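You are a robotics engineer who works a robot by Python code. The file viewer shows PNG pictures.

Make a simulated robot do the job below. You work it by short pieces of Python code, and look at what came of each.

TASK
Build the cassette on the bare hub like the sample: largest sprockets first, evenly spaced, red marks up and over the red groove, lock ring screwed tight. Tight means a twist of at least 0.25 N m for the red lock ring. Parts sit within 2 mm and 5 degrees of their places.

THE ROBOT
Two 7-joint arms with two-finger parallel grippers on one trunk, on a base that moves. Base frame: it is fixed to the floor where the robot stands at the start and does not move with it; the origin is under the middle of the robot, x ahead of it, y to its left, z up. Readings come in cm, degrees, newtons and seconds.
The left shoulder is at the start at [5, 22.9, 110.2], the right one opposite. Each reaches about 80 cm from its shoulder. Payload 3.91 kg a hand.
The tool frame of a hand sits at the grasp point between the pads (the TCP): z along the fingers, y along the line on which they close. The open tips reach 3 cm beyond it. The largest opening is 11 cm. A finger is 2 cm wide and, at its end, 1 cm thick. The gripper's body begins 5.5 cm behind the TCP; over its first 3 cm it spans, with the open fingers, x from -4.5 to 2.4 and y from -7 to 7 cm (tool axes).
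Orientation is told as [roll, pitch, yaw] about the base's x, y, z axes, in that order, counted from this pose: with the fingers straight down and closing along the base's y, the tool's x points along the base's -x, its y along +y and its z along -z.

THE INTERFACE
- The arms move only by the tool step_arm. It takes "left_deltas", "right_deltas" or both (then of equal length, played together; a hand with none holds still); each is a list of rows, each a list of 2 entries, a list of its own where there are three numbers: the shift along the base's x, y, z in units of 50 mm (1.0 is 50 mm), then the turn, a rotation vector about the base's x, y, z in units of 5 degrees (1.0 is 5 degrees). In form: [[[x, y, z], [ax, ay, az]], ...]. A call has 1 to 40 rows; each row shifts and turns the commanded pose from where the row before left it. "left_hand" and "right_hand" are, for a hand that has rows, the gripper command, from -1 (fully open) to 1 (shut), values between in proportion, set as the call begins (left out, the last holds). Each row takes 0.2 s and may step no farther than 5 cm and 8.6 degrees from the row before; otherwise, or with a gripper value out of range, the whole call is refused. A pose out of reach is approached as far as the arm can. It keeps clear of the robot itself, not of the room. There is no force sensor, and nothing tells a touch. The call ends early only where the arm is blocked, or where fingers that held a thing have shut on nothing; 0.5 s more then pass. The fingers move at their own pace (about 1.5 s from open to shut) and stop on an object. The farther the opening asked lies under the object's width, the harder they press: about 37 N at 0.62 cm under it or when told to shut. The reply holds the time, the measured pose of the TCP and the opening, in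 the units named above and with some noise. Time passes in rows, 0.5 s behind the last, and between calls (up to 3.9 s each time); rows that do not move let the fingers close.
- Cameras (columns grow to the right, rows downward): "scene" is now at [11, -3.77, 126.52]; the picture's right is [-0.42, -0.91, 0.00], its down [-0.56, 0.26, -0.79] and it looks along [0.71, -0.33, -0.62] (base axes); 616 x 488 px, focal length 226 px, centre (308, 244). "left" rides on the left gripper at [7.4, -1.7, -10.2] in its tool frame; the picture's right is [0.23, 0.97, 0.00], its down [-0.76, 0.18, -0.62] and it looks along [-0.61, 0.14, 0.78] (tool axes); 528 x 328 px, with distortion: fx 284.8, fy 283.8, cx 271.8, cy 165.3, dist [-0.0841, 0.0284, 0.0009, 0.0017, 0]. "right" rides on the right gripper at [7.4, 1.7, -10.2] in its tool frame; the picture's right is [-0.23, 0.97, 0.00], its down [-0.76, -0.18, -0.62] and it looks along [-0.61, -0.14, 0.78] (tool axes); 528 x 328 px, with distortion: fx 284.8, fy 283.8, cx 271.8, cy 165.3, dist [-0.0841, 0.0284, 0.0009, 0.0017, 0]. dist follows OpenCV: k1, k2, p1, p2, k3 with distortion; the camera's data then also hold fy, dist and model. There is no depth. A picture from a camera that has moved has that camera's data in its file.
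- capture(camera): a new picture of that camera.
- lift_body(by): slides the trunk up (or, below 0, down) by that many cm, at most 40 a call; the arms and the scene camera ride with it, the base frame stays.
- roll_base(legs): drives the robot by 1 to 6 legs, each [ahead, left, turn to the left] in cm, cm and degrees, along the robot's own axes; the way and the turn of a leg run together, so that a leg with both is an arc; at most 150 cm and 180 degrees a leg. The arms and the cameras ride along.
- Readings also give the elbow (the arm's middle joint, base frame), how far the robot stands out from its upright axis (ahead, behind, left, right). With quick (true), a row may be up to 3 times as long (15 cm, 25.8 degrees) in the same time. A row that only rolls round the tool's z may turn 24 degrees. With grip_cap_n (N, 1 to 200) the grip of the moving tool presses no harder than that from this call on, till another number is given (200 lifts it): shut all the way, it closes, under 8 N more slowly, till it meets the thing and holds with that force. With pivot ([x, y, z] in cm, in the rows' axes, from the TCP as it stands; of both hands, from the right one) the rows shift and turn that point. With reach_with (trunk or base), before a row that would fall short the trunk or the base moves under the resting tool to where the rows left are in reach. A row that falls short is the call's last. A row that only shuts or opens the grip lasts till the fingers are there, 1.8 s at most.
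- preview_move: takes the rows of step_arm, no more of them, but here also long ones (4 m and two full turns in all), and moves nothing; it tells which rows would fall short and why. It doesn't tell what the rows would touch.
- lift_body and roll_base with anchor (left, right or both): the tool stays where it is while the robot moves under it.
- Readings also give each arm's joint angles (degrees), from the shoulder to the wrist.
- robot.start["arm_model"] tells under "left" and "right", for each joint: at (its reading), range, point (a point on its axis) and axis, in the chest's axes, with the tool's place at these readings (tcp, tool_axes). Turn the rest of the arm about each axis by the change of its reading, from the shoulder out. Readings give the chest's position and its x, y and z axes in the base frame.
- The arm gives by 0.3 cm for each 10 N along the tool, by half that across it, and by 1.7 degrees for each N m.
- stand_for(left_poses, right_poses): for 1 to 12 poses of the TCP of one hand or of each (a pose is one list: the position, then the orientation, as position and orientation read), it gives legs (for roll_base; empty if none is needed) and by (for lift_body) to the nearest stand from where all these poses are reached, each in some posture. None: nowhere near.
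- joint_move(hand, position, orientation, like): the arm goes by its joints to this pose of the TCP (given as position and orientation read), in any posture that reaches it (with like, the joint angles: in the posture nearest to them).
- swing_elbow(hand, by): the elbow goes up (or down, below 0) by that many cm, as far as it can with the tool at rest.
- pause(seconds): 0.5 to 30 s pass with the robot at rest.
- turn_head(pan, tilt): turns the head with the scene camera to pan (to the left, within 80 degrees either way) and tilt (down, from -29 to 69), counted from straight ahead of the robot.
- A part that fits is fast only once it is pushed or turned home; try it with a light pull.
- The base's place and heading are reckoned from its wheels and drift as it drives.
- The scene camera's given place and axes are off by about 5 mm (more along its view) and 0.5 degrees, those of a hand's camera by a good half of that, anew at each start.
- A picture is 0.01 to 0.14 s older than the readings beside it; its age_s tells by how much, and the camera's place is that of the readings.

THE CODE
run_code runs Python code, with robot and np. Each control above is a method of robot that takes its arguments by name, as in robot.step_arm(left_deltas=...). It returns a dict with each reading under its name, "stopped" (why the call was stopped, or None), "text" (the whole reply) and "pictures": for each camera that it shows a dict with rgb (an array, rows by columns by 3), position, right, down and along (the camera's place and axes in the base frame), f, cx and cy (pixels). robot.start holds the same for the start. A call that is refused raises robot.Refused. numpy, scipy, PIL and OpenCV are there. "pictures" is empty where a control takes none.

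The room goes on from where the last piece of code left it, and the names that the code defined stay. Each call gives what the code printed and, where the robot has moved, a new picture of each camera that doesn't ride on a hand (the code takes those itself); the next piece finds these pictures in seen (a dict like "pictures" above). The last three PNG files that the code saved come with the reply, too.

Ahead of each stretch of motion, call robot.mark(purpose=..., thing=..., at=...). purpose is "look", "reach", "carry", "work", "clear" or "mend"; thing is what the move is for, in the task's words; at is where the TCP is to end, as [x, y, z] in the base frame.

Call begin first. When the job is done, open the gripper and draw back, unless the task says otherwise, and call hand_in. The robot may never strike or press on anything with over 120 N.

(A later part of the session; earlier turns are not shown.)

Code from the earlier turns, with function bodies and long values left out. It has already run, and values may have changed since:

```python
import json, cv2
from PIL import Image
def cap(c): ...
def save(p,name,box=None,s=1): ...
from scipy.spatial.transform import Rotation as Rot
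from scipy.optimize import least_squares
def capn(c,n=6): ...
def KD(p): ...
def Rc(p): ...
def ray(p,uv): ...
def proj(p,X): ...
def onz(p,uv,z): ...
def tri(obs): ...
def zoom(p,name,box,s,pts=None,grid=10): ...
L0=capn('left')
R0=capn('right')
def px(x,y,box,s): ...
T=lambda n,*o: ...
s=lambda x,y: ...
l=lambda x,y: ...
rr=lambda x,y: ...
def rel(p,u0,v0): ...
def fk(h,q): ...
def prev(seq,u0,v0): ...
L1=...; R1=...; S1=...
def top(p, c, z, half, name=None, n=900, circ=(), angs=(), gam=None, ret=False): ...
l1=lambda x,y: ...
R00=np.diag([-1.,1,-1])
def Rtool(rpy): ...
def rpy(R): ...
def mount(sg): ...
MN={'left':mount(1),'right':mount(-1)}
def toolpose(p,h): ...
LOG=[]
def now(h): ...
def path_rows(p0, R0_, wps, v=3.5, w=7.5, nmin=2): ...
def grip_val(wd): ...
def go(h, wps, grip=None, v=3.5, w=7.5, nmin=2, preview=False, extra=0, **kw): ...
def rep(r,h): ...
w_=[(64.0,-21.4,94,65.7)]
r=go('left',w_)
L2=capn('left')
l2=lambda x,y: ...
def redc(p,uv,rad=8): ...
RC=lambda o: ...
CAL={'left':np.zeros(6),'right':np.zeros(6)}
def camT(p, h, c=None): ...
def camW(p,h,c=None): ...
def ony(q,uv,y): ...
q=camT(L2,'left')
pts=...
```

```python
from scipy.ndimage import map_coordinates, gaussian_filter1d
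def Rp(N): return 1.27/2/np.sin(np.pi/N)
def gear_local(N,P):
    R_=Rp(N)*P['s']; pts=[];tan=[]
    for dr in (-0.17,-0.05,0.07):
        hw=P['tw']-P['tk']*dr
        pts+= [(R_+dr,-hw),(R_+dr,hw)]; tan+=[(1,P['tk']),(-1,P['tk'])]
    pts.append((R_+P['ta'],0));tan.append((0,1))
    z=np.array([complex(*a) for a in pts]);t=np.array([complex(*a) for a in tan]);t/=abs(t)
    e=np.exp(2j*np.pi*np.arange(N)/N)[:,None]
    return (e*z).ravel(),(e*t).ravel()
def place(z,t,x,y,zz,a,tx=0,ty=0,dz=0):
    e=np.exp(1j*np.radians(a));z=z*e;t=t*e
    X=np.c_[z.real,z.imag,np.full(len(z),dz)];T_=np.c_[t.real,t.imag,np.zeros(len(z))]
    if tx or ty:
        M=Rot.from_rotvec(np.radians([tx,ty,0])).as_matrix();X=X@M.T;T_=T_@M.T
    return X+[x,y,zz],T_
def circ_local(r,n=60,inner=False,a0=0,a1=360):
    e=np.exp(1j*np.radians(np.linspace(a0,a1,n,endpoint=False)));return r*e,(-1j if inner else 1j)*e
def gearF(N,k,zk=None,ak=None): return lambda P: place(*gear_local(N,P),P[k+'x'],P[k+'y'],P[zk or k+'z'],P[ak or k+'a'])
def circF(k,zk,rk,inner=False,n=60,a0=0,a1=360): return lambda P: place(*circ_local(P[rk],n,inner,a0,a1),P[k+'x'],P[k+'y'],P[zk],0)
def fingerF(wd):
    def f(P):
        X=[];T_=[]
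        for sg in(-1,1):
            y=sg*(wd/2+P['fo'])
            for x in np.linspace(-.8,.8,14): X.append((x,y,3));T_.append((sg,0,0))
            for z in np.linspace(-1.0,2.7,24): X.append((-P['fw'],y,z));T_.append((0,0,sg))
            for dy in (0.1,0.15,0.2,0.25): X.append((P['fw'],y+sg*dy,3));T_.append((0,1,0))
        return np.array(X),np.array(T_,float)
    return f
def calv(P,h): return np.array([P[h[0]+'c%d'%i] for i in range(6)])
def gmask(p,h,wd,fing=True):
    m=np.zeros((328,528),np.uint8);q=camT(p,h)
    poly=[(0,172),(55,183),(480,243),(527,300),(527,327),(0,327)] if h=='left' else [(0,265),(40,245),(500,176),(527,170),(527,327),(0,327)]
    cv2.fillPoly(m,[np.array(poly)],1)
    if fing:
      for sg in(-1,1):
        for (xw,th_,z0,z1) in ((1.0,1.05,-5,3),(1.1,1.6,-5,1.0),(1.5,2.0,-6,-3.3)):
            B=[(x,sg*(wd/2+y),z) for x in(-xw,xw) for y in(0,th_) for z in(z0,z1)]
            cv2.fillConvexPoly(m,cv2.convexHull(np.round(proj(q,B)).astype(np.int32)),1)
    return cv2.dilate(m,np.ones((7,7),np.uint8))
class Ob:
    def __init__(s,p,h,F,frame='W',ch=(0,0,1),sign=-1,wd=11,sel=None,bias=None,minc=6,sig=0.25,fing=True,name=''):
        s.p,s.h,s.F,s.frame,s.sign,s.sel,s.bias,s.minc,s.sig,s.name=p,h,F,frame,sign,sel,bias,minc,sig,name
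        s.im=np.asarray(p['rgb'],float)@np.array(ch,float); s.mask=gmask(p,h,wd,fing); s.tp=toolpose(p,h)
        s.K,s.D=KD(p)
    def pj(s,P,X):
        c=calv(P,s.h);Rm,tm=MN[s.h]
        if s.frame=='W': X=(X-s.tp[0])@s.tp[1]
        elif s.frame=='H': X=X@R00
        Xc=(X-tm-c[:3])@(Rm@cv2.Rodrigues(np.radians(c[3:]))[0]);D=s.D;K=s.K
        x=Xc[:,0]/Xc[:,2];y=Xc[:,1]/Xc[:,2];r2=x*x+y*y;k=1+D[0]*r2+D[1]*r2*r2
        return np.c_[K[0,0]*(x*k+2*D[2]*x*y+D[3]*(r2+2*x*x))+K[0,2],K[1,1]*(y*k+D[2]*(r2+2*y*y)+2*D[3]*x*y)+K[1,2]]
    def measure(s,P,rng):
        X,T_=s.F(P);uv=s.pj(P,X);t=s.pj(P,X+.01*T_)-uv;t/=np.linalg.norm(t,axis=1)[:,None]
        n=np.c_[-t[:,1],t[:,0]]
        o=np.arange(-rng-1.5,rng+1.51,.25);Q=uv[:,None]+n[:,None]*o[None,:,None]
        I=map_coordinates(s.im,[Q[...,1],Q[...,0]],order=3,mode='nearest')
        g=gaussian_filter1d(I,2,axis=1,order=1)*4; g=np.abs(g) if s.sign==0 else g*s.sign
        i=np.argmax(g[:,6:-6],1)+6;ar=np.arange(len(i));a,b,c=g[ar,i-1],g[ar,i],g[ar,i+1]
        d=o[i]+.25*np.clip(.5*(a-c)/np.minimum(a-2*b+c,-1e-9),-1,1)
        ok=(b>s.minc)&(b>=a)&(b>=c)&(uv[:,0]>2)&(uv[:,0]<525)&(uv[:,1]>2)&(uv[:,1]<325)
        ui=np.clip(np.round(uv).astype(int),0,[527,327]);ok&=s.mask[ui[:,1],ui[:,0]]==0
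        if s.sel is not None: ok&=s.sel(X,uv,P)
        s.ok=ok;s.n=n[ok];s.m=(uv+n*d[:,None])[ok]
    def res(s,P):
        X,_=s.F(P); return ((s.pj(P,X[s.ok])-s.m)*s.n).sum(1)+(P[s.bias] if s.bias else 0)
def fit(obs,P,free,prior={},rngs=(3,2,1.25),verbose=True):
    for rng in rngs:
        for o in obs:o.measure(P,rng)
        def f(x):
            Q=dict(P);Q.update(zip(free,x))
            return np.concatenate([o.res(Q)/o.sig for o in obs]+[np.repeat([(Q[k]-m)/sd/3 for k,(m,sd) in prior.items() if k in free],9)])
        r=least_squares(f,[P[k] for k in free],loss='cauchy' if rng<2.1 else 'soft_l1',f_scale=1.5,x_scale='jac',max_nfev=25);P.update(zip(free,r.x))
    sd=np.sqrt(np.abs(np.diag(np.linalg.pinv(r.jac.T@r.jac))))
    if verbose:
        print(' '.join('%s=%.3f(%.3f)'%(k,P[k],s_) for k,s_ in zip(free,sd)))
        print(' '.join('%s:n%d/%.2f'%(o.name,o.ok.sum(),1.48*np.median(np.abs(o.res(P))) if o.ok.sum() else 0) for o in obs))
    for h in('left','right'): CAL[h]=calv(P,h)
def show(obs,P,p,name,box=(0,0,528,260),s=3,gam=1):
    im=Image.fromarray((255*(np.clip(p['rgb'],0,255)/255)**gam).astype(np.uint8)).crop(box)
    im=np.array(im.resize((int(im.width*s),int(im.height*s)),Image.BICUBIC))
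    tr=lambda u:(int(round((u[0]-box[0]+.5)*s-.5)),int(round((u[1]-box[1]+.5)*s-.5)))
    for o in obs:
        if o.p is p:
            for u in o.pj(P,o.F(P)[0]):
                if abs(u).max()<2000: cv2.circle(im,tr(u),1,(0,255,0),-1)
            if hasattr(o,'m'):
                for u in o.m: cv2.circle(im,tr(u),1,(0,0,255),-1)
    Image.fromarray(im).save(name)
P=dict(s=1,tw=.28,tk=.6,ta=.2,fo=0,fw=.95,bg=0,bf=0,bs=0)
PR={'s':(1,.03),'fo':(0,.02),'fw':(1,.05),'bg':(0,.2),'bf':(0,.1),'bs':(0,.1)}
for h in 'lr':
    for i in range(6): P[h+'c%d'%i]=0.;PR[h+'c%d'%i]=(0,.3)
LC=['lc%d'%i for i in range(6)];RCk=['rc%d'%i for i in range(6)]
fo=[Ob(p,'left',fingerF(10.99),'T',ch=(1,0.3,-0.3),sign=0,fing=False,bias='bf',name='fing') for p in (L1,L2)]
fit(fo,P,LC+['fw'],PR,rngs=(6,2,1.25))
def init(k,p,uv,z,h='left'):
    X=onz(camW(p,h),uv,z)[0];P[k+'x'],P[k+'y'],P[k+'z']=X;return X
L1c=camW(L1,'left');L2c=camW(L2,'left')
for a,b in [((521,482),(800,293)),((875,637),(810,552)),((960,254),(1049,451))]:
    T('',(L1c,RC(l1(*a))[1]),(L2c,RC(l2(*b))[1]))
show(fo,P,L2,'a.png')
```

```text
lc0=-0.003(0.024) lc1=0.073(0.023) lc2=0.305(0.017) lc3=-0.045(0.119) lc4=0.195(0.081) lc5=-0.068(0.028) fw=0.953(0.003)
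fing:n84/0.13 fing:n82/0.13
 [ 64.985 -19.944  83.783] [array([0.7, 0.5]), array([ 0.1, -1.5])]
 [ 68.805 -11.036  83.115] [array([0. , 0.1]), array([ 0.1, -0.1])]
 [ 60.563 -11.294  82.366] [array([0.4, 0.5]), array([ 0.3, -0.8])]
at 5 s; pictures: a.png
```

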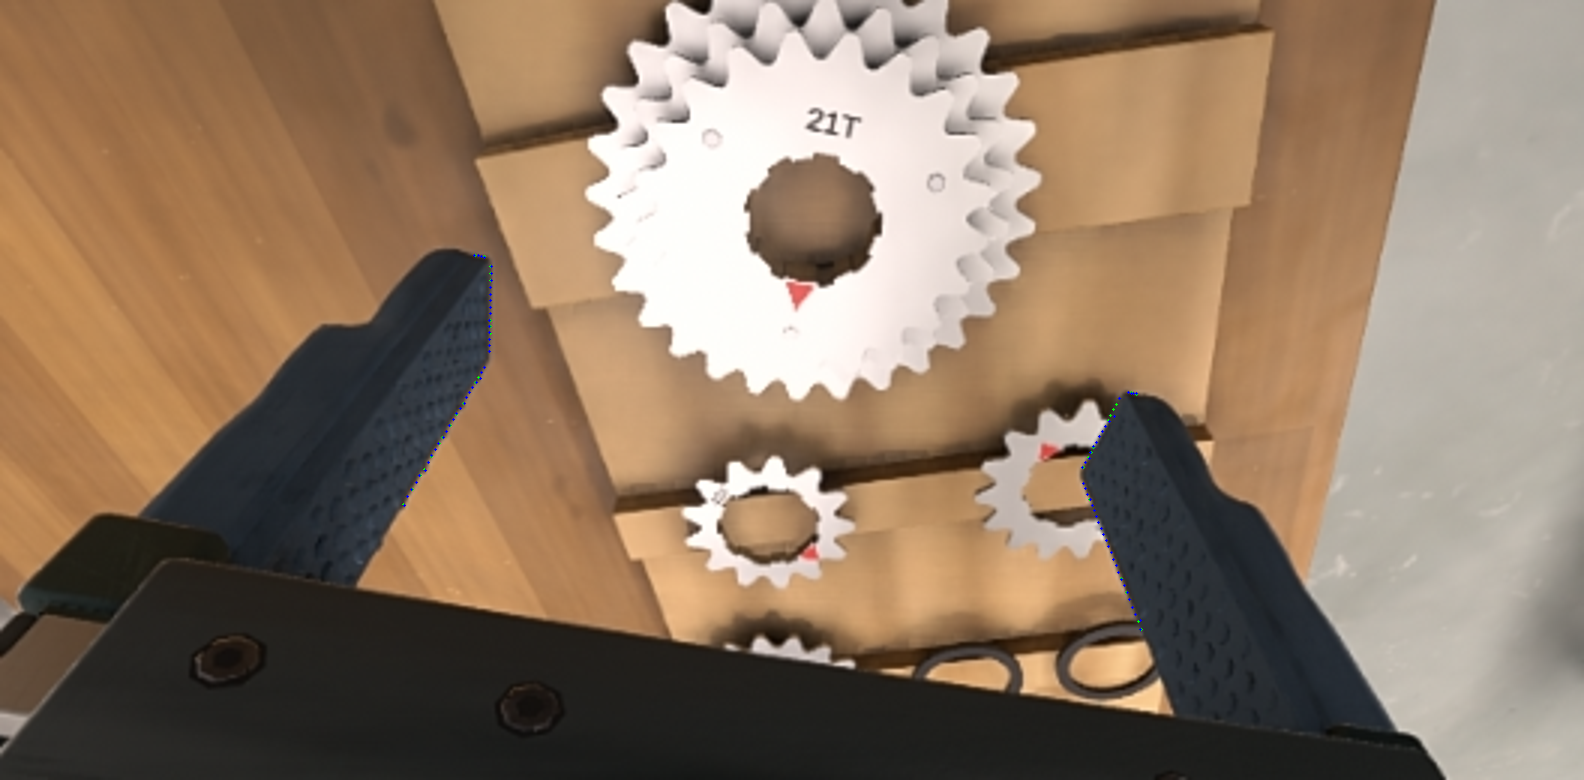

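```python
def coarse(o,P,k,N,ak=None,span=.45,step=.09):
    ak=ak or k+'a';best=(-1e9,)
    for da in np.linspace(-180/N,180/N,12,endpoint=False) if N else [0]:
        Q=dict(P);Q[ak]=Q.get(ak,0)+da;X,T_=o.F(Q);nn=np.cross(T_,[0,0,1.])*.08
        for dx in np.arange(-span,span+.001,step):
            for dy in np.arange(-span,span+.001,step):
                a=o.pj(Q,np.vstack([X+[dx,dy,0]+nn,X+[dx,dy,0]-nn]))
                I=map_coordinates(o.im,[a[:,1],a[:,0]],order=1,mode='nearest');sc=o.sign*(I[:len(X)]-I[len(X):]).sum()
                if sc>best[0]:best=(sc,dx,dy,da)
    P[k+'x']+=best[1];P[k+'y']+=best[2]
    if N:P[ak]+=best[3]
def solo(o,k,N,zk=None,ak=None,uv=None,extra=(),**kw):
    Q=dict(P);zk=zk or k+'z';ak=ak or k+'a'
    if uv is not None: Q[k+'x'],Q[k+'y'],_=onz(camW(o.p,o.h),uv,Q[zk])[0]
    coarse(o,Q,k,N,ak,**kw);fit([o],Q,[k+'x',k+'y']+([ak] if N else [])+list(extra),{},rngs=(2,1.5));return Q
P.update(Cx=64.1,Cy=-21.2,Cz=83.3,Cz2=82.8,Cz3=82.3,Ca=53.5,Ca2=53.5,Ca3=47.5,Az=82.3,Aa=181,Bz=82.3,Ba=286,Dz=82.6,Da=114,Ex=0,Ey=0,Ez=82.4,Fx=0,Fy=0,Fz=82.4,so=2.2,si=1.78)
O={}
for nm,o,k,N,zk,ak in [('C1',l1(455,395),'C',28,'Cz3','Ca3'),('C2',l2(813,203),'C',28,'Cz3','Ca3'),('A1',l1(1088,805),'A',18,None,None),('B1',l1(1054,229),'B',15,None,None),('B2',l2(1070,487),'B',15,None,None),('D1',l1(798,662),'D',13,None,None),('D2',l2(769,524),'D',13,None,None)]:
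    O[nm]=Ob(o[0],'left',gearF(N,k,zk,ak),bias='bg',name=nm)
    Q=solo(O[nm],k,N,zk,ak,o[1],extra=('s','tw','tk','ta'))
    for kk in (k+'x',k+'y',ak or k+'a'):P[kk]=Q[kk]
show(O.values(),P,L2,'a.png',(180,0,400,230),5)
```

```text
Cx=63.991(0.010) Cy=-21.428(0.011) Ca3=47.978(0.887) s=2.870(16.388) tw=-5.215(48.224) tk=0.606(0.278) ta=-10.413(92.944)
C1:n37/0.15
Cx=64.035(0.003) Cy=-21.166(0.003) Ca3=47.732(0.074) s=1.108(0.231) tw=-0.156(0.787) tk=0.505(0.024) ta=-0.477(1.312)
C2:n161/0.11
Ax=73.742(0.020) Ay=-3.673(0.018) Aa=173.919(3.962) s=0.590(11.748) tw=0.961(18.259) tk=-0.606(0.903) ta=1.690(42.961)
A1:n30/0.37
Bx=60.068(0.006) By=-9.549(0.006) Ba=296.266(0.063) s=1.350(1.240) tw=-0.165(1.505) tk=0.404(0.044) ta=-0.857(3.786)
B1:n105/0.14
Bx=60.136(0.025) By=-9.417(0.017) Ba=292.741(8.932) s=0.307(0.192) tw=1.345(0.272) tk=0.989(0.214) ta=2.311(0.612)
B2:n15/0.07
Dx=69.754(0.032) Dy=-12.417(0.038) Da=96.629(4390.830) s=-0.487(1025.182) tw=2.656(1047.455) tk=-0.066(178.074) ta=4.168(2706.824)
D1:n15/0.17
Dx=69.769(0.011) Dy=-12.290(0.011) Da=101.134(9.435) s=0.738(3.177) tw=0.589(3.266) tk=-0.068(0.147) ta=0.877(8.444)
D2:n27/0.21
at 5 s; pictures: a.png
```

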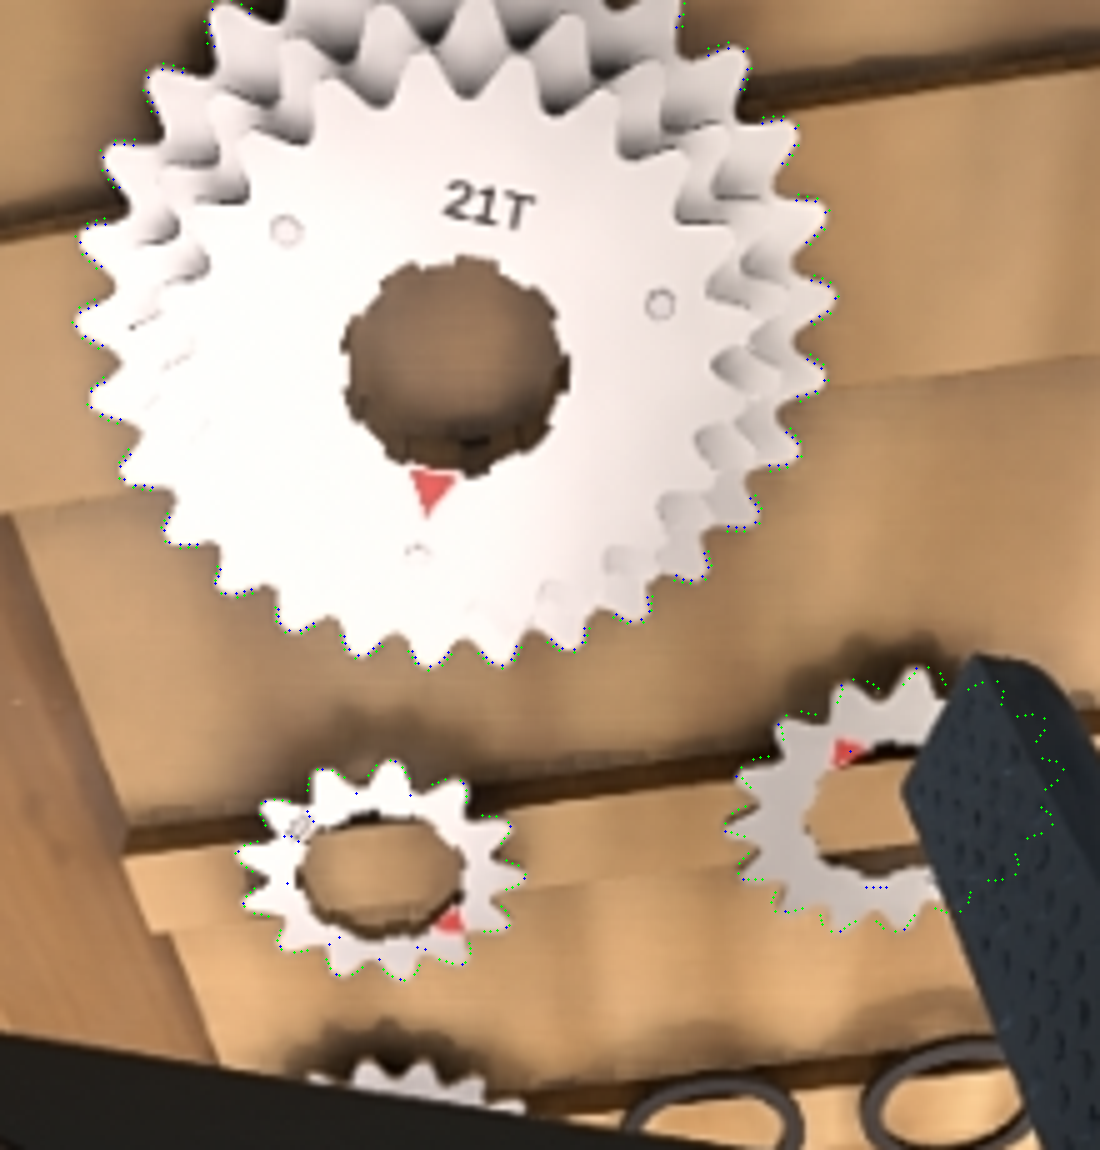

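```python
P.update(tw=.21,tk=.5,ta=.15,Ca3=47.7,Aa=171,Ba=296.3,Da=101)
for nm,o,k,N,zk,ak in [('C1',l1(455,395),'C',28,'Cz3','Ca3'),('C2',l2(813,203),'C',28,'Cz3','Ca3'),('A1',l1(1088,805),'A',18,None,None),('B1',l1(1054,229),'B',15,None,None),('B2',l2(1070,487),'B',15,None,None),('D1',l1(798,662),'D',13,None,None),('D2',l2(769,524),'D',13,None,None)]:
    Q=solo(O[nm],k,N,zk,ak,o[1],extra=('tw','ta'))
    for kk in (k+'x',k+'y',ak or k+'a'):P[kk]=Q[kk]
FREE=LC+['fw','tw','tk','ta','bg','Cx','Cy','Cz3','Ca3','Ax','Ay','Az','Aa','Bx','By','Bz','Ba','Dx','Dy','Dz','Da']
fit(list(O.values())+fo,P,FREE,PR,rngs=(2.2,1.5,1.25))
fit(list(O.values())+fo,P,FREE+['s'],PR,rngs=(1.25,))
```

```text
Cx=63.987(0.004) Cy=-21.423(0.004) Ca3=47.795(0.036) tw=0.254(0.003) ta=0.190(0.008)
C1:n196/0.12
Cx=64.035(0.003) Cy=-21.167(0.003) Ca3=47.697(0.023) tw=0.213(0.002) ta=0.137(0.005)
C2:n159/0.13
Ax=73.743(0.007) Ay=-3.671(0.007) Aa=174.154(0.098) tw=0.250(0.006) ta=0.192(0.013)
A1:n125/0.18
Bx=60.068(0.005) By=-9.550(0.006) Ba=296.248(0.091) tw=0.253(0.005) ta=0.211(0.010)
B1:n105/0.14
Bx=60.152(0.006) By=-9.423(0.008) Ba=296.372(0.124) tw=0.231(0.005) ta=0.179(0.011)
B2:n62/0.13
Dx=69.768(0.007) Dy=-12.418(0.007) Da=100.170(0.141) tw=0.274(0.006) ta=0.217(0.014)
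D1:n91/0.17
Dx=69.768(0.005) Dy=-12.269(0.005) Da=100.222(0.097) tw=0.240(0.004) ta=0.187(0.009)
D2:n91/0.13
lc0=-0.074(0.007) lc1=-0.079(0.009) lc2=0.286(0.007) lc3=0.160(0.032) lc4=0.793(0.028) lc5=-0.093(0.032) fw=0.946(0.004) tw=0.283(0.009) tk=0.445(0.016) ta=0.274(0.011) bg=0.103(0.056) Cx=64.032(0.005) Cy=-21.003(0.010) Cz3=81.734(0.034) Ca3=48.010(0.047) Ax=74.002(0.067) Ay=-2.664(0.088) Az=81.519(0.114) Aa=174.411(0.114) Bx=59.984(0.009) By=-8.884(0.025) Bz=81.668(0.036) Ba=296.555(0.090) Dx=69.953(0.019) Dy=-11.684(0.033) Dz=81.799(0.051) Da=100.449(0.097)
C1:n196/0.18 C2:n162/0.18 A1:n126/0.20 B1:n105/0.17 B2:n62/0.21 D1:n91/0.25 D2:n91/0.17 fing:n84/0.19 fing:n81/0.21
lc0=-0.089(0.008) lc1=-0.072(0.009) lc2=0.276(0.007) lc3=0.236(0.034) lc4=0.780(0.028) lc5=-0.082(0.032) fw=0.948(0.004) tw=0.269(0.009) tk=0.446(0.016) ta=0.227(0.014) bg=0.031(0.058) Cx=64.057(0.007) Cy=-20.951(0.014) Cz3=81.534(0.051) Ca3=47.998(0.046) Ax=74.009(0.066) Ay=-2.625(0.087) Az=81.438(0.115) Aa=174.371(0.112) Bx=59.976(0.009) By=-8.835(0.026) Bz=81.583(0.039) Ba=296.535(0.087) Dx=69.958(0.019) Dy=-11.667(0.033) Dz=81.744(0.052) Da=100.445(0.093) s=1.018(0.003)
C1:n196/0.19 C2:n162/0.18 A1:n126/0.21 B1:n105/0.15 B2:n61/0.19 D1:n91/0.24 D2:n91/0.15 fing:n84/0.18 fing:n81/0.22
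at 5 s; pictures: none, as the robot has not moved
```

```python
def goto(h,wps,**kw):
    # wps: (x,y,z,yaw absolute, unwrapped near the tracked yaw); tool levelled
    t,R=now(h); y0=rpy(R)[2]; y0+=360*round((YAW[h]-y0)/360)
    lev=Rot.from_matrix(Rtool([0,0,y0])@R.T)
    rows=path_rows(t,R,[(q[:3],(0,0,q[3]-y0)) for q in wps],kw.pop('v',3.5),kw.pop('w',7.5),kw.pop('nmin',2))
    if kw.pop('level',True):
        rows[0][1]=[float(x) for x in (Rot.from_rotvec(np.radians(np.array(rows[0][1])*5))*lev).as_rotvec(degrees=True)/5]
    rows+=[[[0,0,0],[0,0,0]]]*kw.pop('extra',0)
    pv=robot.preview_move(**{h+'_deltas':rows})['text']
    if kw.pop('preview',False) or 'every row' not in pv: print(len(rows),pv);return None
    g=kw.pop('grip',None);a={h+'_deltas':rows};a.update(kw)
    if g is not None:a[h+'_hand']=grip_val(g)
    r=robot.step_arm(**a);YAW[h]=wps[-1][3];return rep(r,h)
YAW={'left':52,'right':-13.8}
r=goto('left',[(64.04,-21.0,87.3,54.4)],v=2.5)
L3=capn('left'); zoom(L3,'l.png',(100,0,440,240),4.5,grid=20)
```

```text
stopped None | read [63.9, -21.06, 87.15] [-0.2, -0.3, 54.2] w 10.99 | cam [ 63.961 -21.1    87.285] [-0.087 -0.14  54.294] | q [91.2, 34.5, -99.1, 88.9, -89.1, 81.6, -57.7] chest [10.78, -24.49, 110.27] t 6.3
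at 6 s; pictures: scene, l.png
```

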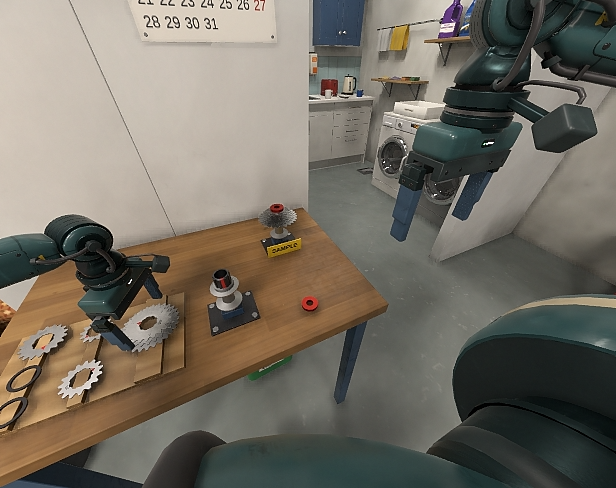

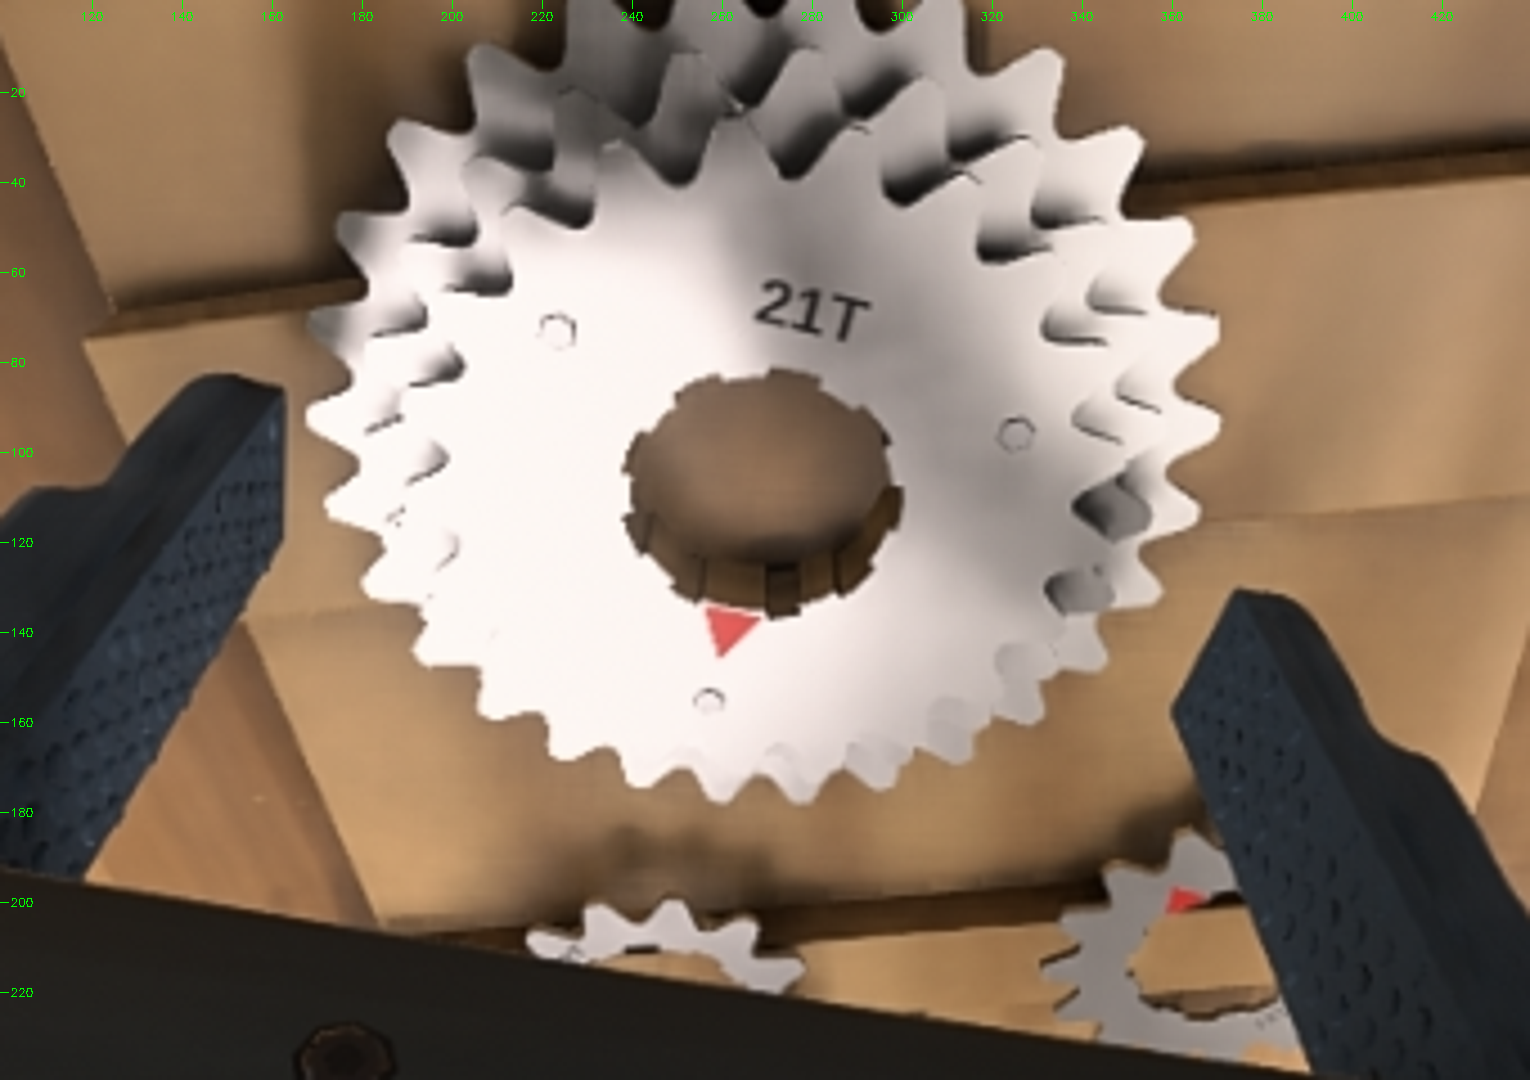

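```python
P['s']=1
O['C3']=Ob(L3,'left',gearF(28,'C','Cz3','Ca3'),bias='bg',name='C3')
O['B3']=Ob(L3,'left',gearF(15,'B'),bias='bg',name='B3');O['D3']=Ob(L3,'left',gearF(13,'D'),bias='bg',name='D3')
fo.append(Ob(L3,'left',fingerF(10.99),'T',ch=(1,0.3,-0.3),sign=0,fing=False,bias='bf',name='fing'))
fit(list(O.values())+fo,P,FREE,PR,rngs=(3,1.5,1.25))
fit(list(O.values())+fo,P,FREE+['s'],PR,rngs=(1.25,))
l3=lambda x,y:(L3,px(x,y,(100,0),4.5))
W=lambda o,h='left':(camW(o[0],h),o[1])
T('mark',W(RC(l1(521,482))),W(RC(l2(800,293))),W(RC(l3(730,628))))
T('riv1',W(l2(711,138)),W(l3(557,331)));T('riv2',W(l2(936,183)),W(l3(1015,434)));T('riv3',W(l2(790,331)),W(l3(709,700)))
top(camW(L3,'left'),(P['Cx'],P['Cy']),P['Cz3']+1.0,3.3,'a.png',circ=(1.65,1.78),angs=(54.4,174.4,294.4))
show(list(O.values())+fo,P,L3,'b.png',(140,0,400,240),5)
```

```text
lc0=-0.108(0.004) lc1=-0.017(0.006) lc2=0.262(0.005) lc3=0.352(0.016) lc4=0.600(0.019) lc5=0.050(0.019) fw=0.959(0.002) tw=0.355(0.007) tk=0.485(0.015) ta=0.348(0.009) bg=-0.379(0.047) Cx=64.030(0.005) Cy=-21.029(0.010) Cz3=81.615(0.023) Ca3=47.804(0.030) Ax=73.897(0.061) Ay=-2.931(0.080) Az=81.683(0.104) Aa=174.137(0.109) Bx=59.995(0.008) By=-8.900(0.021) Bz=81.634(0.027) Ba=296.258(0.088) Dx=69.981(0.018) Dy=-11.726(0.031) Dz=81.749(0.045) Da=100.199(0.102)
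C1:n196/0.19 C2:n156/0.40 A1:n126/0.22 B1:n105/0.21 B2:n58/0.33 D1:n91/0.19 D2:n91/0.27 C3:n180/0.32 B3:n22/0.56 D3:n17/0.76 fing:n84/0.21 fing:n82/0.28 fing:n83/0.25
lc0=-0.106(0.004) lc1=-0.027(0.006) lc2=0.262(0.005) lc3=0.343(0.015) lc4=0.635(0.019) lc5=0.012(0.020) fw=0.957(0.003) tw=0.284(0.008) tk=0.482(0.013) ta=0.213(0.012) bg=-0.323(0.043) Cx=64.059(0.005) Cy=-20.975(0.009) Cz3=81.469(0.022) Ca3=47.844(0.030) Ax=73.860(0.061) Ay=-2.934(0.079) Az=81.709(0.104) Aa=174.191(0.105) Bx=59.992(0.007) By=-8.882(0.019) Bz=81.607(0.024) Ba=296.331(0.078) Dx=69.930(0.014) Dy=-11.786(0.025) Dz=81.846(0.033) Da=100.376(0.091) s=1.033(0.003)
C1:n196/0.18 C2:n156/0.26 A1:n126/0.22 B1:n104/0.19 B2:n58/0.20 D1:n91/0.34 D2:n91/0.18 C3:n180/0.31 B3:n22/0.41 D3:n18/0.39 fing:n84/0.20 fing:n82/0.27 fing:n83/0.25
mark [ 65.201 -19.407  82.551] [array([0.2, 0.2]), array([-0. , -0.4]), array([ 0.1, -0.1])]
riv1 [ 65.49  -23.905  82.268] [array([-0.3, -0.1]), array([0.4, 0.2])]
riv2 [ 60.826 -20.495  82.177] [array([ 0.2, -0.1]), array([-0.3,  0.1])]
riv3 [ 65.88  -18.537  82.785] [array([-0.1,  0. ]), array([0.1, 0. ])]
at 6 s; pictures: a.png, b.png
```

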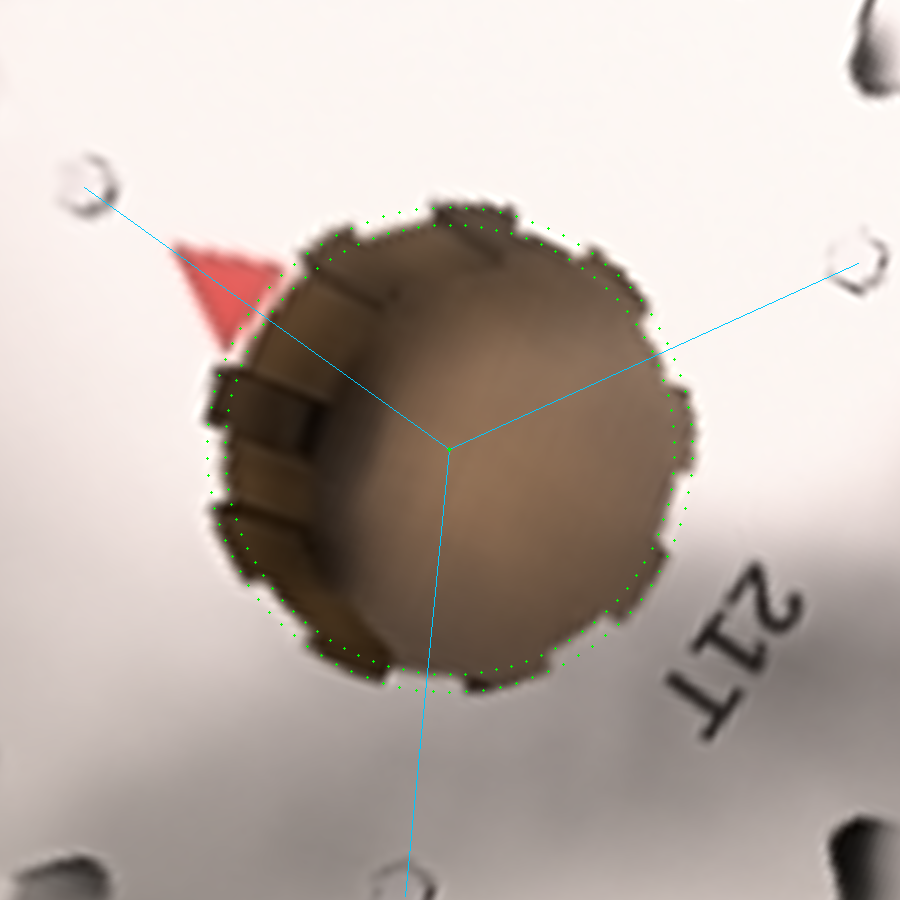

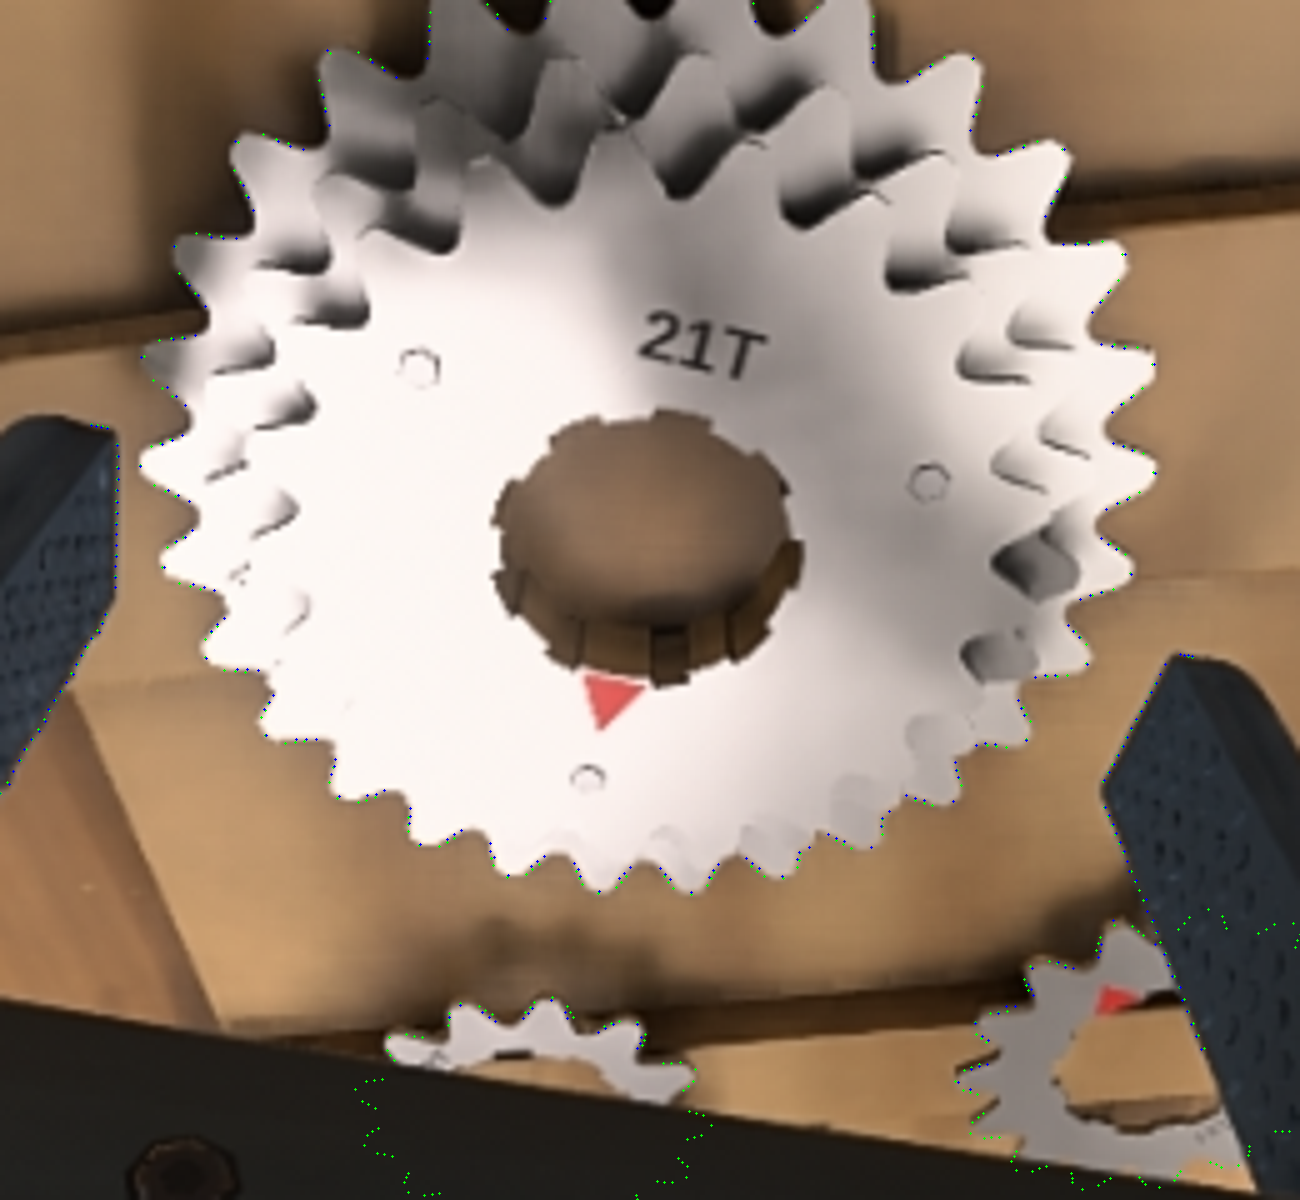

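```python
t,R=now('right');print(t,rpy(R),r['right_position'],r['right_orientation']); print(cap('scene')['position'],S1['position'],cap('scene')['along'],S1['along'])
def pj(s,P,X):
    c=calv(P,s.h);Rm,tm=MN[s.h];h0=s.h[0]
    if s.frame=='W':
        v=s.p.get('id')
        X=X-s.tp[0]
        if v is not None and v+'p0' in P:
            e=np.array([P[v+'p%d'%i] for i in range(6)]);X=(X-e[:3])@cv2.Rodrigues(np.radians(e[3:]))[0]
        X=X@s.tp[1]
    elif s.frame=='H': X=X@R00
    Xc=(X-tm-c[:3])@(Rm@cv2.Rodrigues(np.radians(c[3:]))[0]);D=s.D;K=s.K
    x=Xc[:,0]/Xc[:,2];y=Xc[:,1]/Xc[:,2];r2=x*x+y*y;k=1+(D[0]+P.get(h0+'k1',0))*r2+D[1]*r2*r2;fs=1+P.get(h0+'fs',0)
    return np.c_[fs*K[0,0]*(x*k+2*D[2]*x*y+D[3]*(r2+2*x*x))+K[0,2]+P.get(h0+'du',0),fs*(1+P.get(h0+'fa',0))*K[1,1]*(y*k+D[2]*(r2+2*y*y)+2*D[3]*x*y)+K[1,2]+P.get(h0+'dv',0)]
Ob.pj=pj
def addview(p,v,sp=.04,sa=.08):
    p['id']=v;ks=[v+'p%d'%i for i in range(6)]
    for i,k in enumerate(ks):P[k]=0.;PR[k]=(0,sp if i<3 else sa)
    return ks
P['s']=1;Pb=dict(P)
P.update(lk1=0,lfs=0,ldu=0,ldv=0,lfa=0);PR.update(lk1=(0,.01),lfs=(0,.01),ldu=(-.25,2),ldv=(-.25,2),lfa=(0,.003))
allO=list(O.values())+fo
Q=dict(P);fit(allO,Q,FREE+['s','lk1','lfs','ldu','ldv','lfa'],PR,rngs=(1.5,1.25))
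VK=addview(L1,'L1')+addview(L2,'L2')+addview(L3,'L3')
Q2=dict(P);fit(allO,Q2,FREE+['s']+VK,PR,rngs=(1.5,1.25))
```

```text
[ 30.642 -61.167 111.923] [ -0.072   0.072 -13.907] [30.63, -61.18, 111.82] [0.0, 0.0, -13.9]
[ 20.67 -30.79 126.54] [ 20.66 -30.72 126.52] [ 0.613 -0.494 -0.616] [ 0.613 -0.495 -0.616]
lc0=-0.163(0.010) lc1=0.061(0.010) lc2=0.514(0.025) lc3=1.069(0.125) lc4=0.016(0.097) lc5=-0.031(0.022) fw=0.971(0.003) tw=0.284(0.008) tk=0.476(0.012) ta=0.227(0.013) bg=-0.211(0.044) Cx=64.079(0.006) Cy=-20.951(0.008) Cz3=81.413(0.020) Ca3=47.699(0.030) Ax=74.147(0.066) Ay=-2.660(0.083) Az=81.522(0.103) Aa=174.048(0.108) Bx=60.011(0.009) By=-8.701(0.033) Bz=81.513(0.033) Ba=296.185(0.085) Dx=70.029(0.021) Dy=-11.699(0.029) Dz=81.850(0.034) Da=100.261(0.085) s=1.039(0.003) lk1=-0.001(0.002) lfs=-0.015(0.002) ldu=-1.944(0.485) ldv=-5.360(0.638) lfa=-0.001(0.000)
C1:n196/0.14 C2:n160/0.19 A1:n126/0.17 B1:n105/0.15 B2:n60/0.26 D1:n91/0.25 D2:n91/0.15 C3:n176/0.21 B3:n24/0.40 D3:n20/0.27 fing:n84/0.20 fing:n81/0.25 fing:n82/0.24
lc0=0.009(0.011) lc1=0.061(0.015) lc2=0.315(0.009) lc3=-0.115(0.055) lc4=0.228(0.053) lc5=-0.078(0.019) fw=0.952(0.002) tw=0.250(0.007) tk=0.472(0.011) ta=0.211(0.011) bg=0.128(0.047) Cx=64.078(0.033) Cy=-21.153(0.042) Cz3=81.900(0.069) Ca3=47.761(0.060) Ax=74.074(0.078) Ay=-3.041(0.105) Az=81.673(0.120) Aa=174.174(0.119) Bx=60.112(0.033) By=-9.163(0.062) Bz=81.905(0.067) Ba=296.318(0.093) Dx=69.917(0.044) Dy=-12.066(0.061) Dz=82.219(0.071) Da=100.274(0.097) s=1.005(0.004) L1p0=-0.041(0.035) L1p1=0.138(0.047) L1p2=-0.011(0.038) L1p3=0.021(0.061) L1p4=0.063(0.061) L1p5=-0.012(0.050) L2p0=-0.024(0.029) L2p1=-0.142(0.037) L2p2=0.021(0.027) L2p3=0.044(0.059) L2p4=-0.005(0.060) L2p5=0.031(0.050) L3p0=0.072(0.030) L3p1=0.001(0.035) L3p2=-0.010(0.033)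 L3p3=0.036(0.056) L3p4=-0.029(0.055) L3p5=0.047(0.050)
C1:n196/0.14 C2:n160/0.12 A1:n126/0.19 B1:n105/0.15 B2:n62/0.15 D1:n91/0.18 D2:n91/0.15 C3:n175/0.12 B3:n23/0.13 D3:n19/0.23 fing:n84/0.13 fing:n82/0.13 fing:n82/0.15
at 6 s; pictures: none, as the robot has not moved
```

```python
VK=addview(L1,'L1',.1)+addview(L2,'L2',.08)+addview(L3,'L3',.06)
P['s']=1
fit(allO,P,FREE+VK,PR,rngs=(1.5,1.25))
mk=P['Ca3']+180/28
P.update(Ca=mk+180/21,Ca2=mk+7.5,Cz=P['Cz3']+1,Cz2=P['Cz3']+.5,Cm=mk,bi=1.63,bo=1.76)
def bore_local(P):
    z=[];t=[]
    for j in range(9):
        for a in (-5,0,5): e=np.exp(1j*np.radians(40*j+a));z.append(P['bi']*e);t.append(-1j*e)
        for a in (-3,3): e=np.exp(1j*np.radians(40*j+20+a+(2 if j==0 else -2 if j==8 else 0)));z.append(P['bo']*e);t.append(-1j*e)
    return np.array(z),np.array(t)
def boreF(k,zk,mf): return lambda P: place(*bore_local(P),P[k+'x'],P[k+'y'],P[zk],mf(P))
O2={}
for v,p in (('2',L2),('3',L3)):
    O2['t'+v]=Ob(p,'left',gearF(21,'C','Cz','Ca'),bias='bg',name='t'+v,minc=10)
    O2['m'+v]=Ob(p,'left',gearF(24,'C','Cz2','Ca2'),bias='bg',name='m'+v,minc=10)
    O2['b'+v]=Ob(p,'left',boreF('C','Cz',lambda P:P['Ca3']+180/28),ch=(1,0,0),bias='bg',name='b'+v)
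fit(list(O2.values()),P,['Cz','Cz2','Ca','Ca2','bi','bo'],PR,rngs=(2,1.25))
FREE+=['Cz','Cz2','Ca','Ca2','bi','bo'];O.update(O2);allO=list(O.values())+fo
fit(allO,P,FREE+VK,PR,rngs=(1.25,))
show(allO,P,L3,'b.png',(160,0,380,185),6)
```

```text
lc0=0.015(0.011) lc1=0.069(0.015) lc2=0.317(0.009) lc3=-0.133(0.055) lc4=0.196(0.053) lc5=-0.080(0.019) fw=0.952(0.002) tw=0.248(0.007) tk=0.471(0.011) ta=0.209(0.011) bg=0.135(0.046) Cx=64.037(0.047) Cy=-21.183(0.051) Cz3=82.008(0.058) Ca3=47.736(0.060) Ax=74.007(0.088) Ay=-3.159(0.112) Az=81.758(0.125) Aa=174.160(0.119) Bx=60.096(0.048) By=-9.257(0.069) Bz=82.016(0.069) Ba=296.299(0.093) Dx=69.849(0.056) Dy=-12.147(0.068) Dz=82.330(0.074) Da=100.250(0.097) L1p0=-0.053(0.055) L1p1=0.204(0.057) L1p2=-0.077(0.064) L1p3=-0.032(0.063) L1p4=0.031(0.064) L1p5=-0.044(0.051) L2p0=-0.051(0.046) L2p1=-0.138(0.049) L2p2=0.016(0.045) L2p3=0.047(0.059) L2p4=0.005(0.060) L2p5=0.022(0.050) L3p0=0.049(0.046) L3p1=0.007(0.048) L3p2=0.018(0.046) L3p3=0.035(0.056) L3p4=-0.005(0.055) L3p5=0.039(0.050)
C1:n196/0.13 C2:n160/0.12 A1:n126/0.18 B1:n105/0.15 B2:n62/0.15 D1:n91/0.19 D2:n91/0.15 C3:n175/0.12 B3:n23/0.12 D3:n19/0.21 fing:n84/0.13 fing:n82/0.13 fing:n82/0.15
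Cz=83.004(0.005) Cz2=82.533(0.007) Ca=62.717(0.034) Ca2=61.689(0.027) bi=1.624(0.003) bo=1.755(0.003)
t2:n75/0.33 m2:n81/0.25 b2:n45/0.12 t3:n65/0.33 m3:n75/0.34 b3:n45/0.22
lc0=0.015(0.011) lc1=0.070(0.014) lc2=0.317(0.009) lc3=-0.133(0.054) lc4=0.192(0.051) lc5=-0.080(0.019) fw=0.952(0.002) tw=0.239(0.006) tk=0.474(0.009) ta=0.194(0.009) bg=0.172(0.040) Cx=64.029(0.046) Cy=-21.197(0.051) Cz3=82.043(0.056) Ca3=47.735(0.060) Ax=73.992(0.087) Ay=-3.197(0.109) Az=81.776(0.124) Aa=174.162(0.119) Bx=60.094(0.048) By=-9.300(0.067) Bz=82.058(0.066) Ba=296.307(0.093) Dx=69.826(0.054) Dy=-12.186(0.066) Dz=82.375(0.069) Da=100.249(0.096) Cz=83.036(0.055) Cz2=82.563(0.056) Ca=62.722(0.068) Ca2=61.689(0.065) bi=1.624(0.004) bo=1.755(0.005) L1p0=-0.043(0.054) L1p1=0.217(0.058) L1p2=-0.110(0.063) L1p3=-0.045(0.063) L1p4=0.021(0.064) L1p5=-0.049(0.051) L2p0=-0.054(0.046) L2p1=-0.152(0.049) L2p2=0.023(0.045) L2p3=0.063(0.057) L2p4=0.016(0.055) L2p5=0.030(0.049) L3p0=0.046(0.046) L3p1=0.009(0.049) L3p2=0.025(0.046) L3p3=0.013(0.053) L3p4=-0.008(0.051) L3p5=0.035(0.049)
C1:n196/0.13 C2:n160/0.12 A1:n126/0.19 B1:n105/0.15 B2:n62/0.15 D1:n91/0.19 D2:n91/0.14 C3:n175/0.12 B3:n22/0.17 D3:n19/0.14 t2:n75/0.26 m2:n81/0.19 b2:n45/0.15 t3:n65/0.32 m3:n74/0.31 b3:n45/0.19 fing:n84/0.14 fing:n82/0.13 fing:n82/0.15
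at 6 s; pictures: b.png
```

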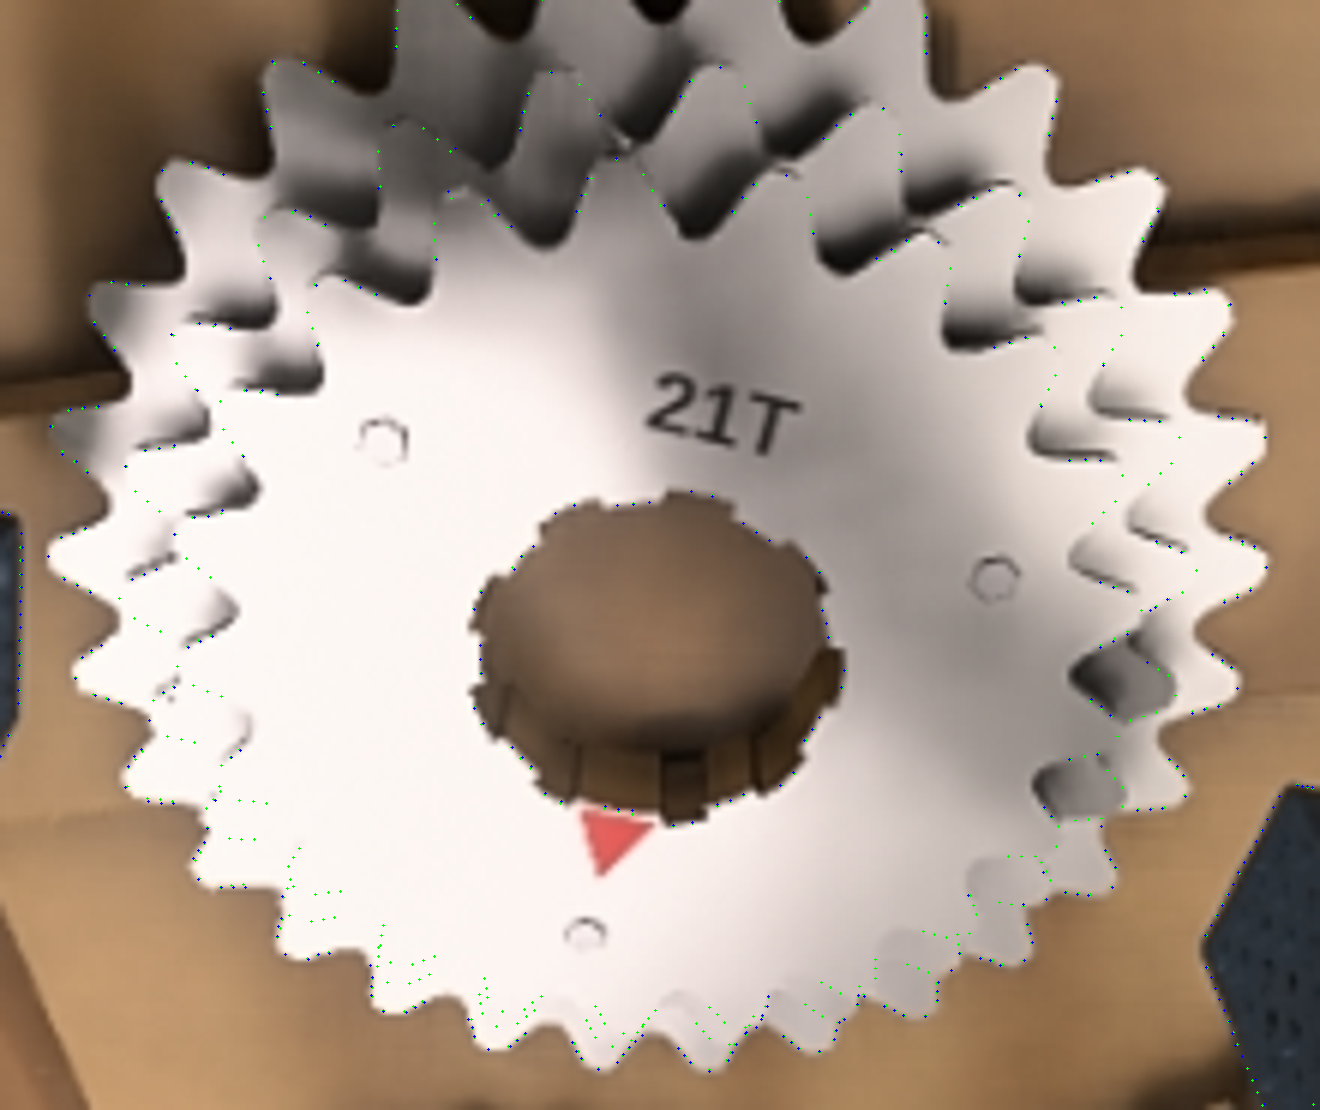

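```python
def step(h,wps,grip=None,v=2.0,w=7.5,nmin=2,extra=0,**kw):
    # relative waypoints (dx,dy,dz,dyaw) or (dx,dy,dz,rx,ry,rz), all counted from the present pose
    rows=path_rows(np.zeros(3),None,[(q[:3],(0,0,q[3]) if len(q)==4 else q[3:]) for q in wps],v,w,nmin)+[[[0,0,0],[0,0,0]]]*extra
    pv=robot.preview_move(**{h+'_deltas':rows})['text']
    if kw.pop('preview',False) or 'every row' not in pv: print('NOT MOVED',len(rows),pv);return None
    a={h+'_deltas':rows};a.update(kw)
    if grip is not None:a[h+'_hand']=grip_val(grip)
    r=robot.step_arm(**a);YAW[h]+=wps[-1][-1];return rep(r,h)
def grip(h,wd,**kw):
    return rep(robot.step_arm(**{h+'_deltas':[[[0,0,0],[0,0,0]]],h+'_hand':grip_val(wd)},**kw),h)
# part in the hand frame H (x,y,z as the base axes at yaw 0, origin TCP); z is the top face
def heldF(loc,dz=0,da=0): return lambda Q: place(*loc(Q),Q['hx'],Q['hy'],Q['hz'],Q['ha']+da,Q['htx'],Q['hty'],dz)
def cluster_obs(p,wd):
    return [Ob(p,'left',heldF(lambda Q:gear_local(28,Q),-1,180/28),'H',wd=wd,bias='bg',name='28'),
            Ob(p,'left',heldF(lambda Q:gear_local(24,Q),-.49,7.5),'H',wd=wd,bias='bg',minc=10,sig=.4,name='24'),
            Ob(p,'left',heldF(lambda Q:gear_local(21,Q),0,180/21),'H',wd=wd,bias='bg',minc=10,sig=.4,name='21'),
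            Ob(p,'left',heldF(bore_local),'H',ch=(.3,.3,.4),wd=wd,bias='bg',name='bore')]
HK=['hx','hy','hz','ha','htx','hty']
r=step('left',[(0.02,-0.106,-2.13,-0.15)],v=1.2)
L4=capn('left');Q=dict(P);Q.update(hx=0,hy=0,hz=-2.14,ha=0,htx=0,hty=0)
ob=cluster_obs(L4,11);fit(ob,Q,HK);show(ob,Q,L4,'a.png',(100,0,440,240),4)
```

```text
stopped None | read [63.98, -21.2, 85.09] [-0.2, -0.3, 54.1] w 10.99 | cam [ 63.918 -21.186  85.11 ] [-0.166 -0.114 54.224] | q [89.2, 34.1, -99.9, 88.2, -90.6, 79.6, -57.7] chest [10.78, -24.5, 110.27] t 7.2
hx=-0.032(0.003) hy=-0.042(0.002) hz=-2.196(0.005) ha=-0.104(0.018) htx=0.143(0.049) hty=0.174(0.044)
28:n162/0.15 24:n79/0.29 21:n77/0.21 bore:n39/0.11
at 7 s; pictures: scene, a.png
```

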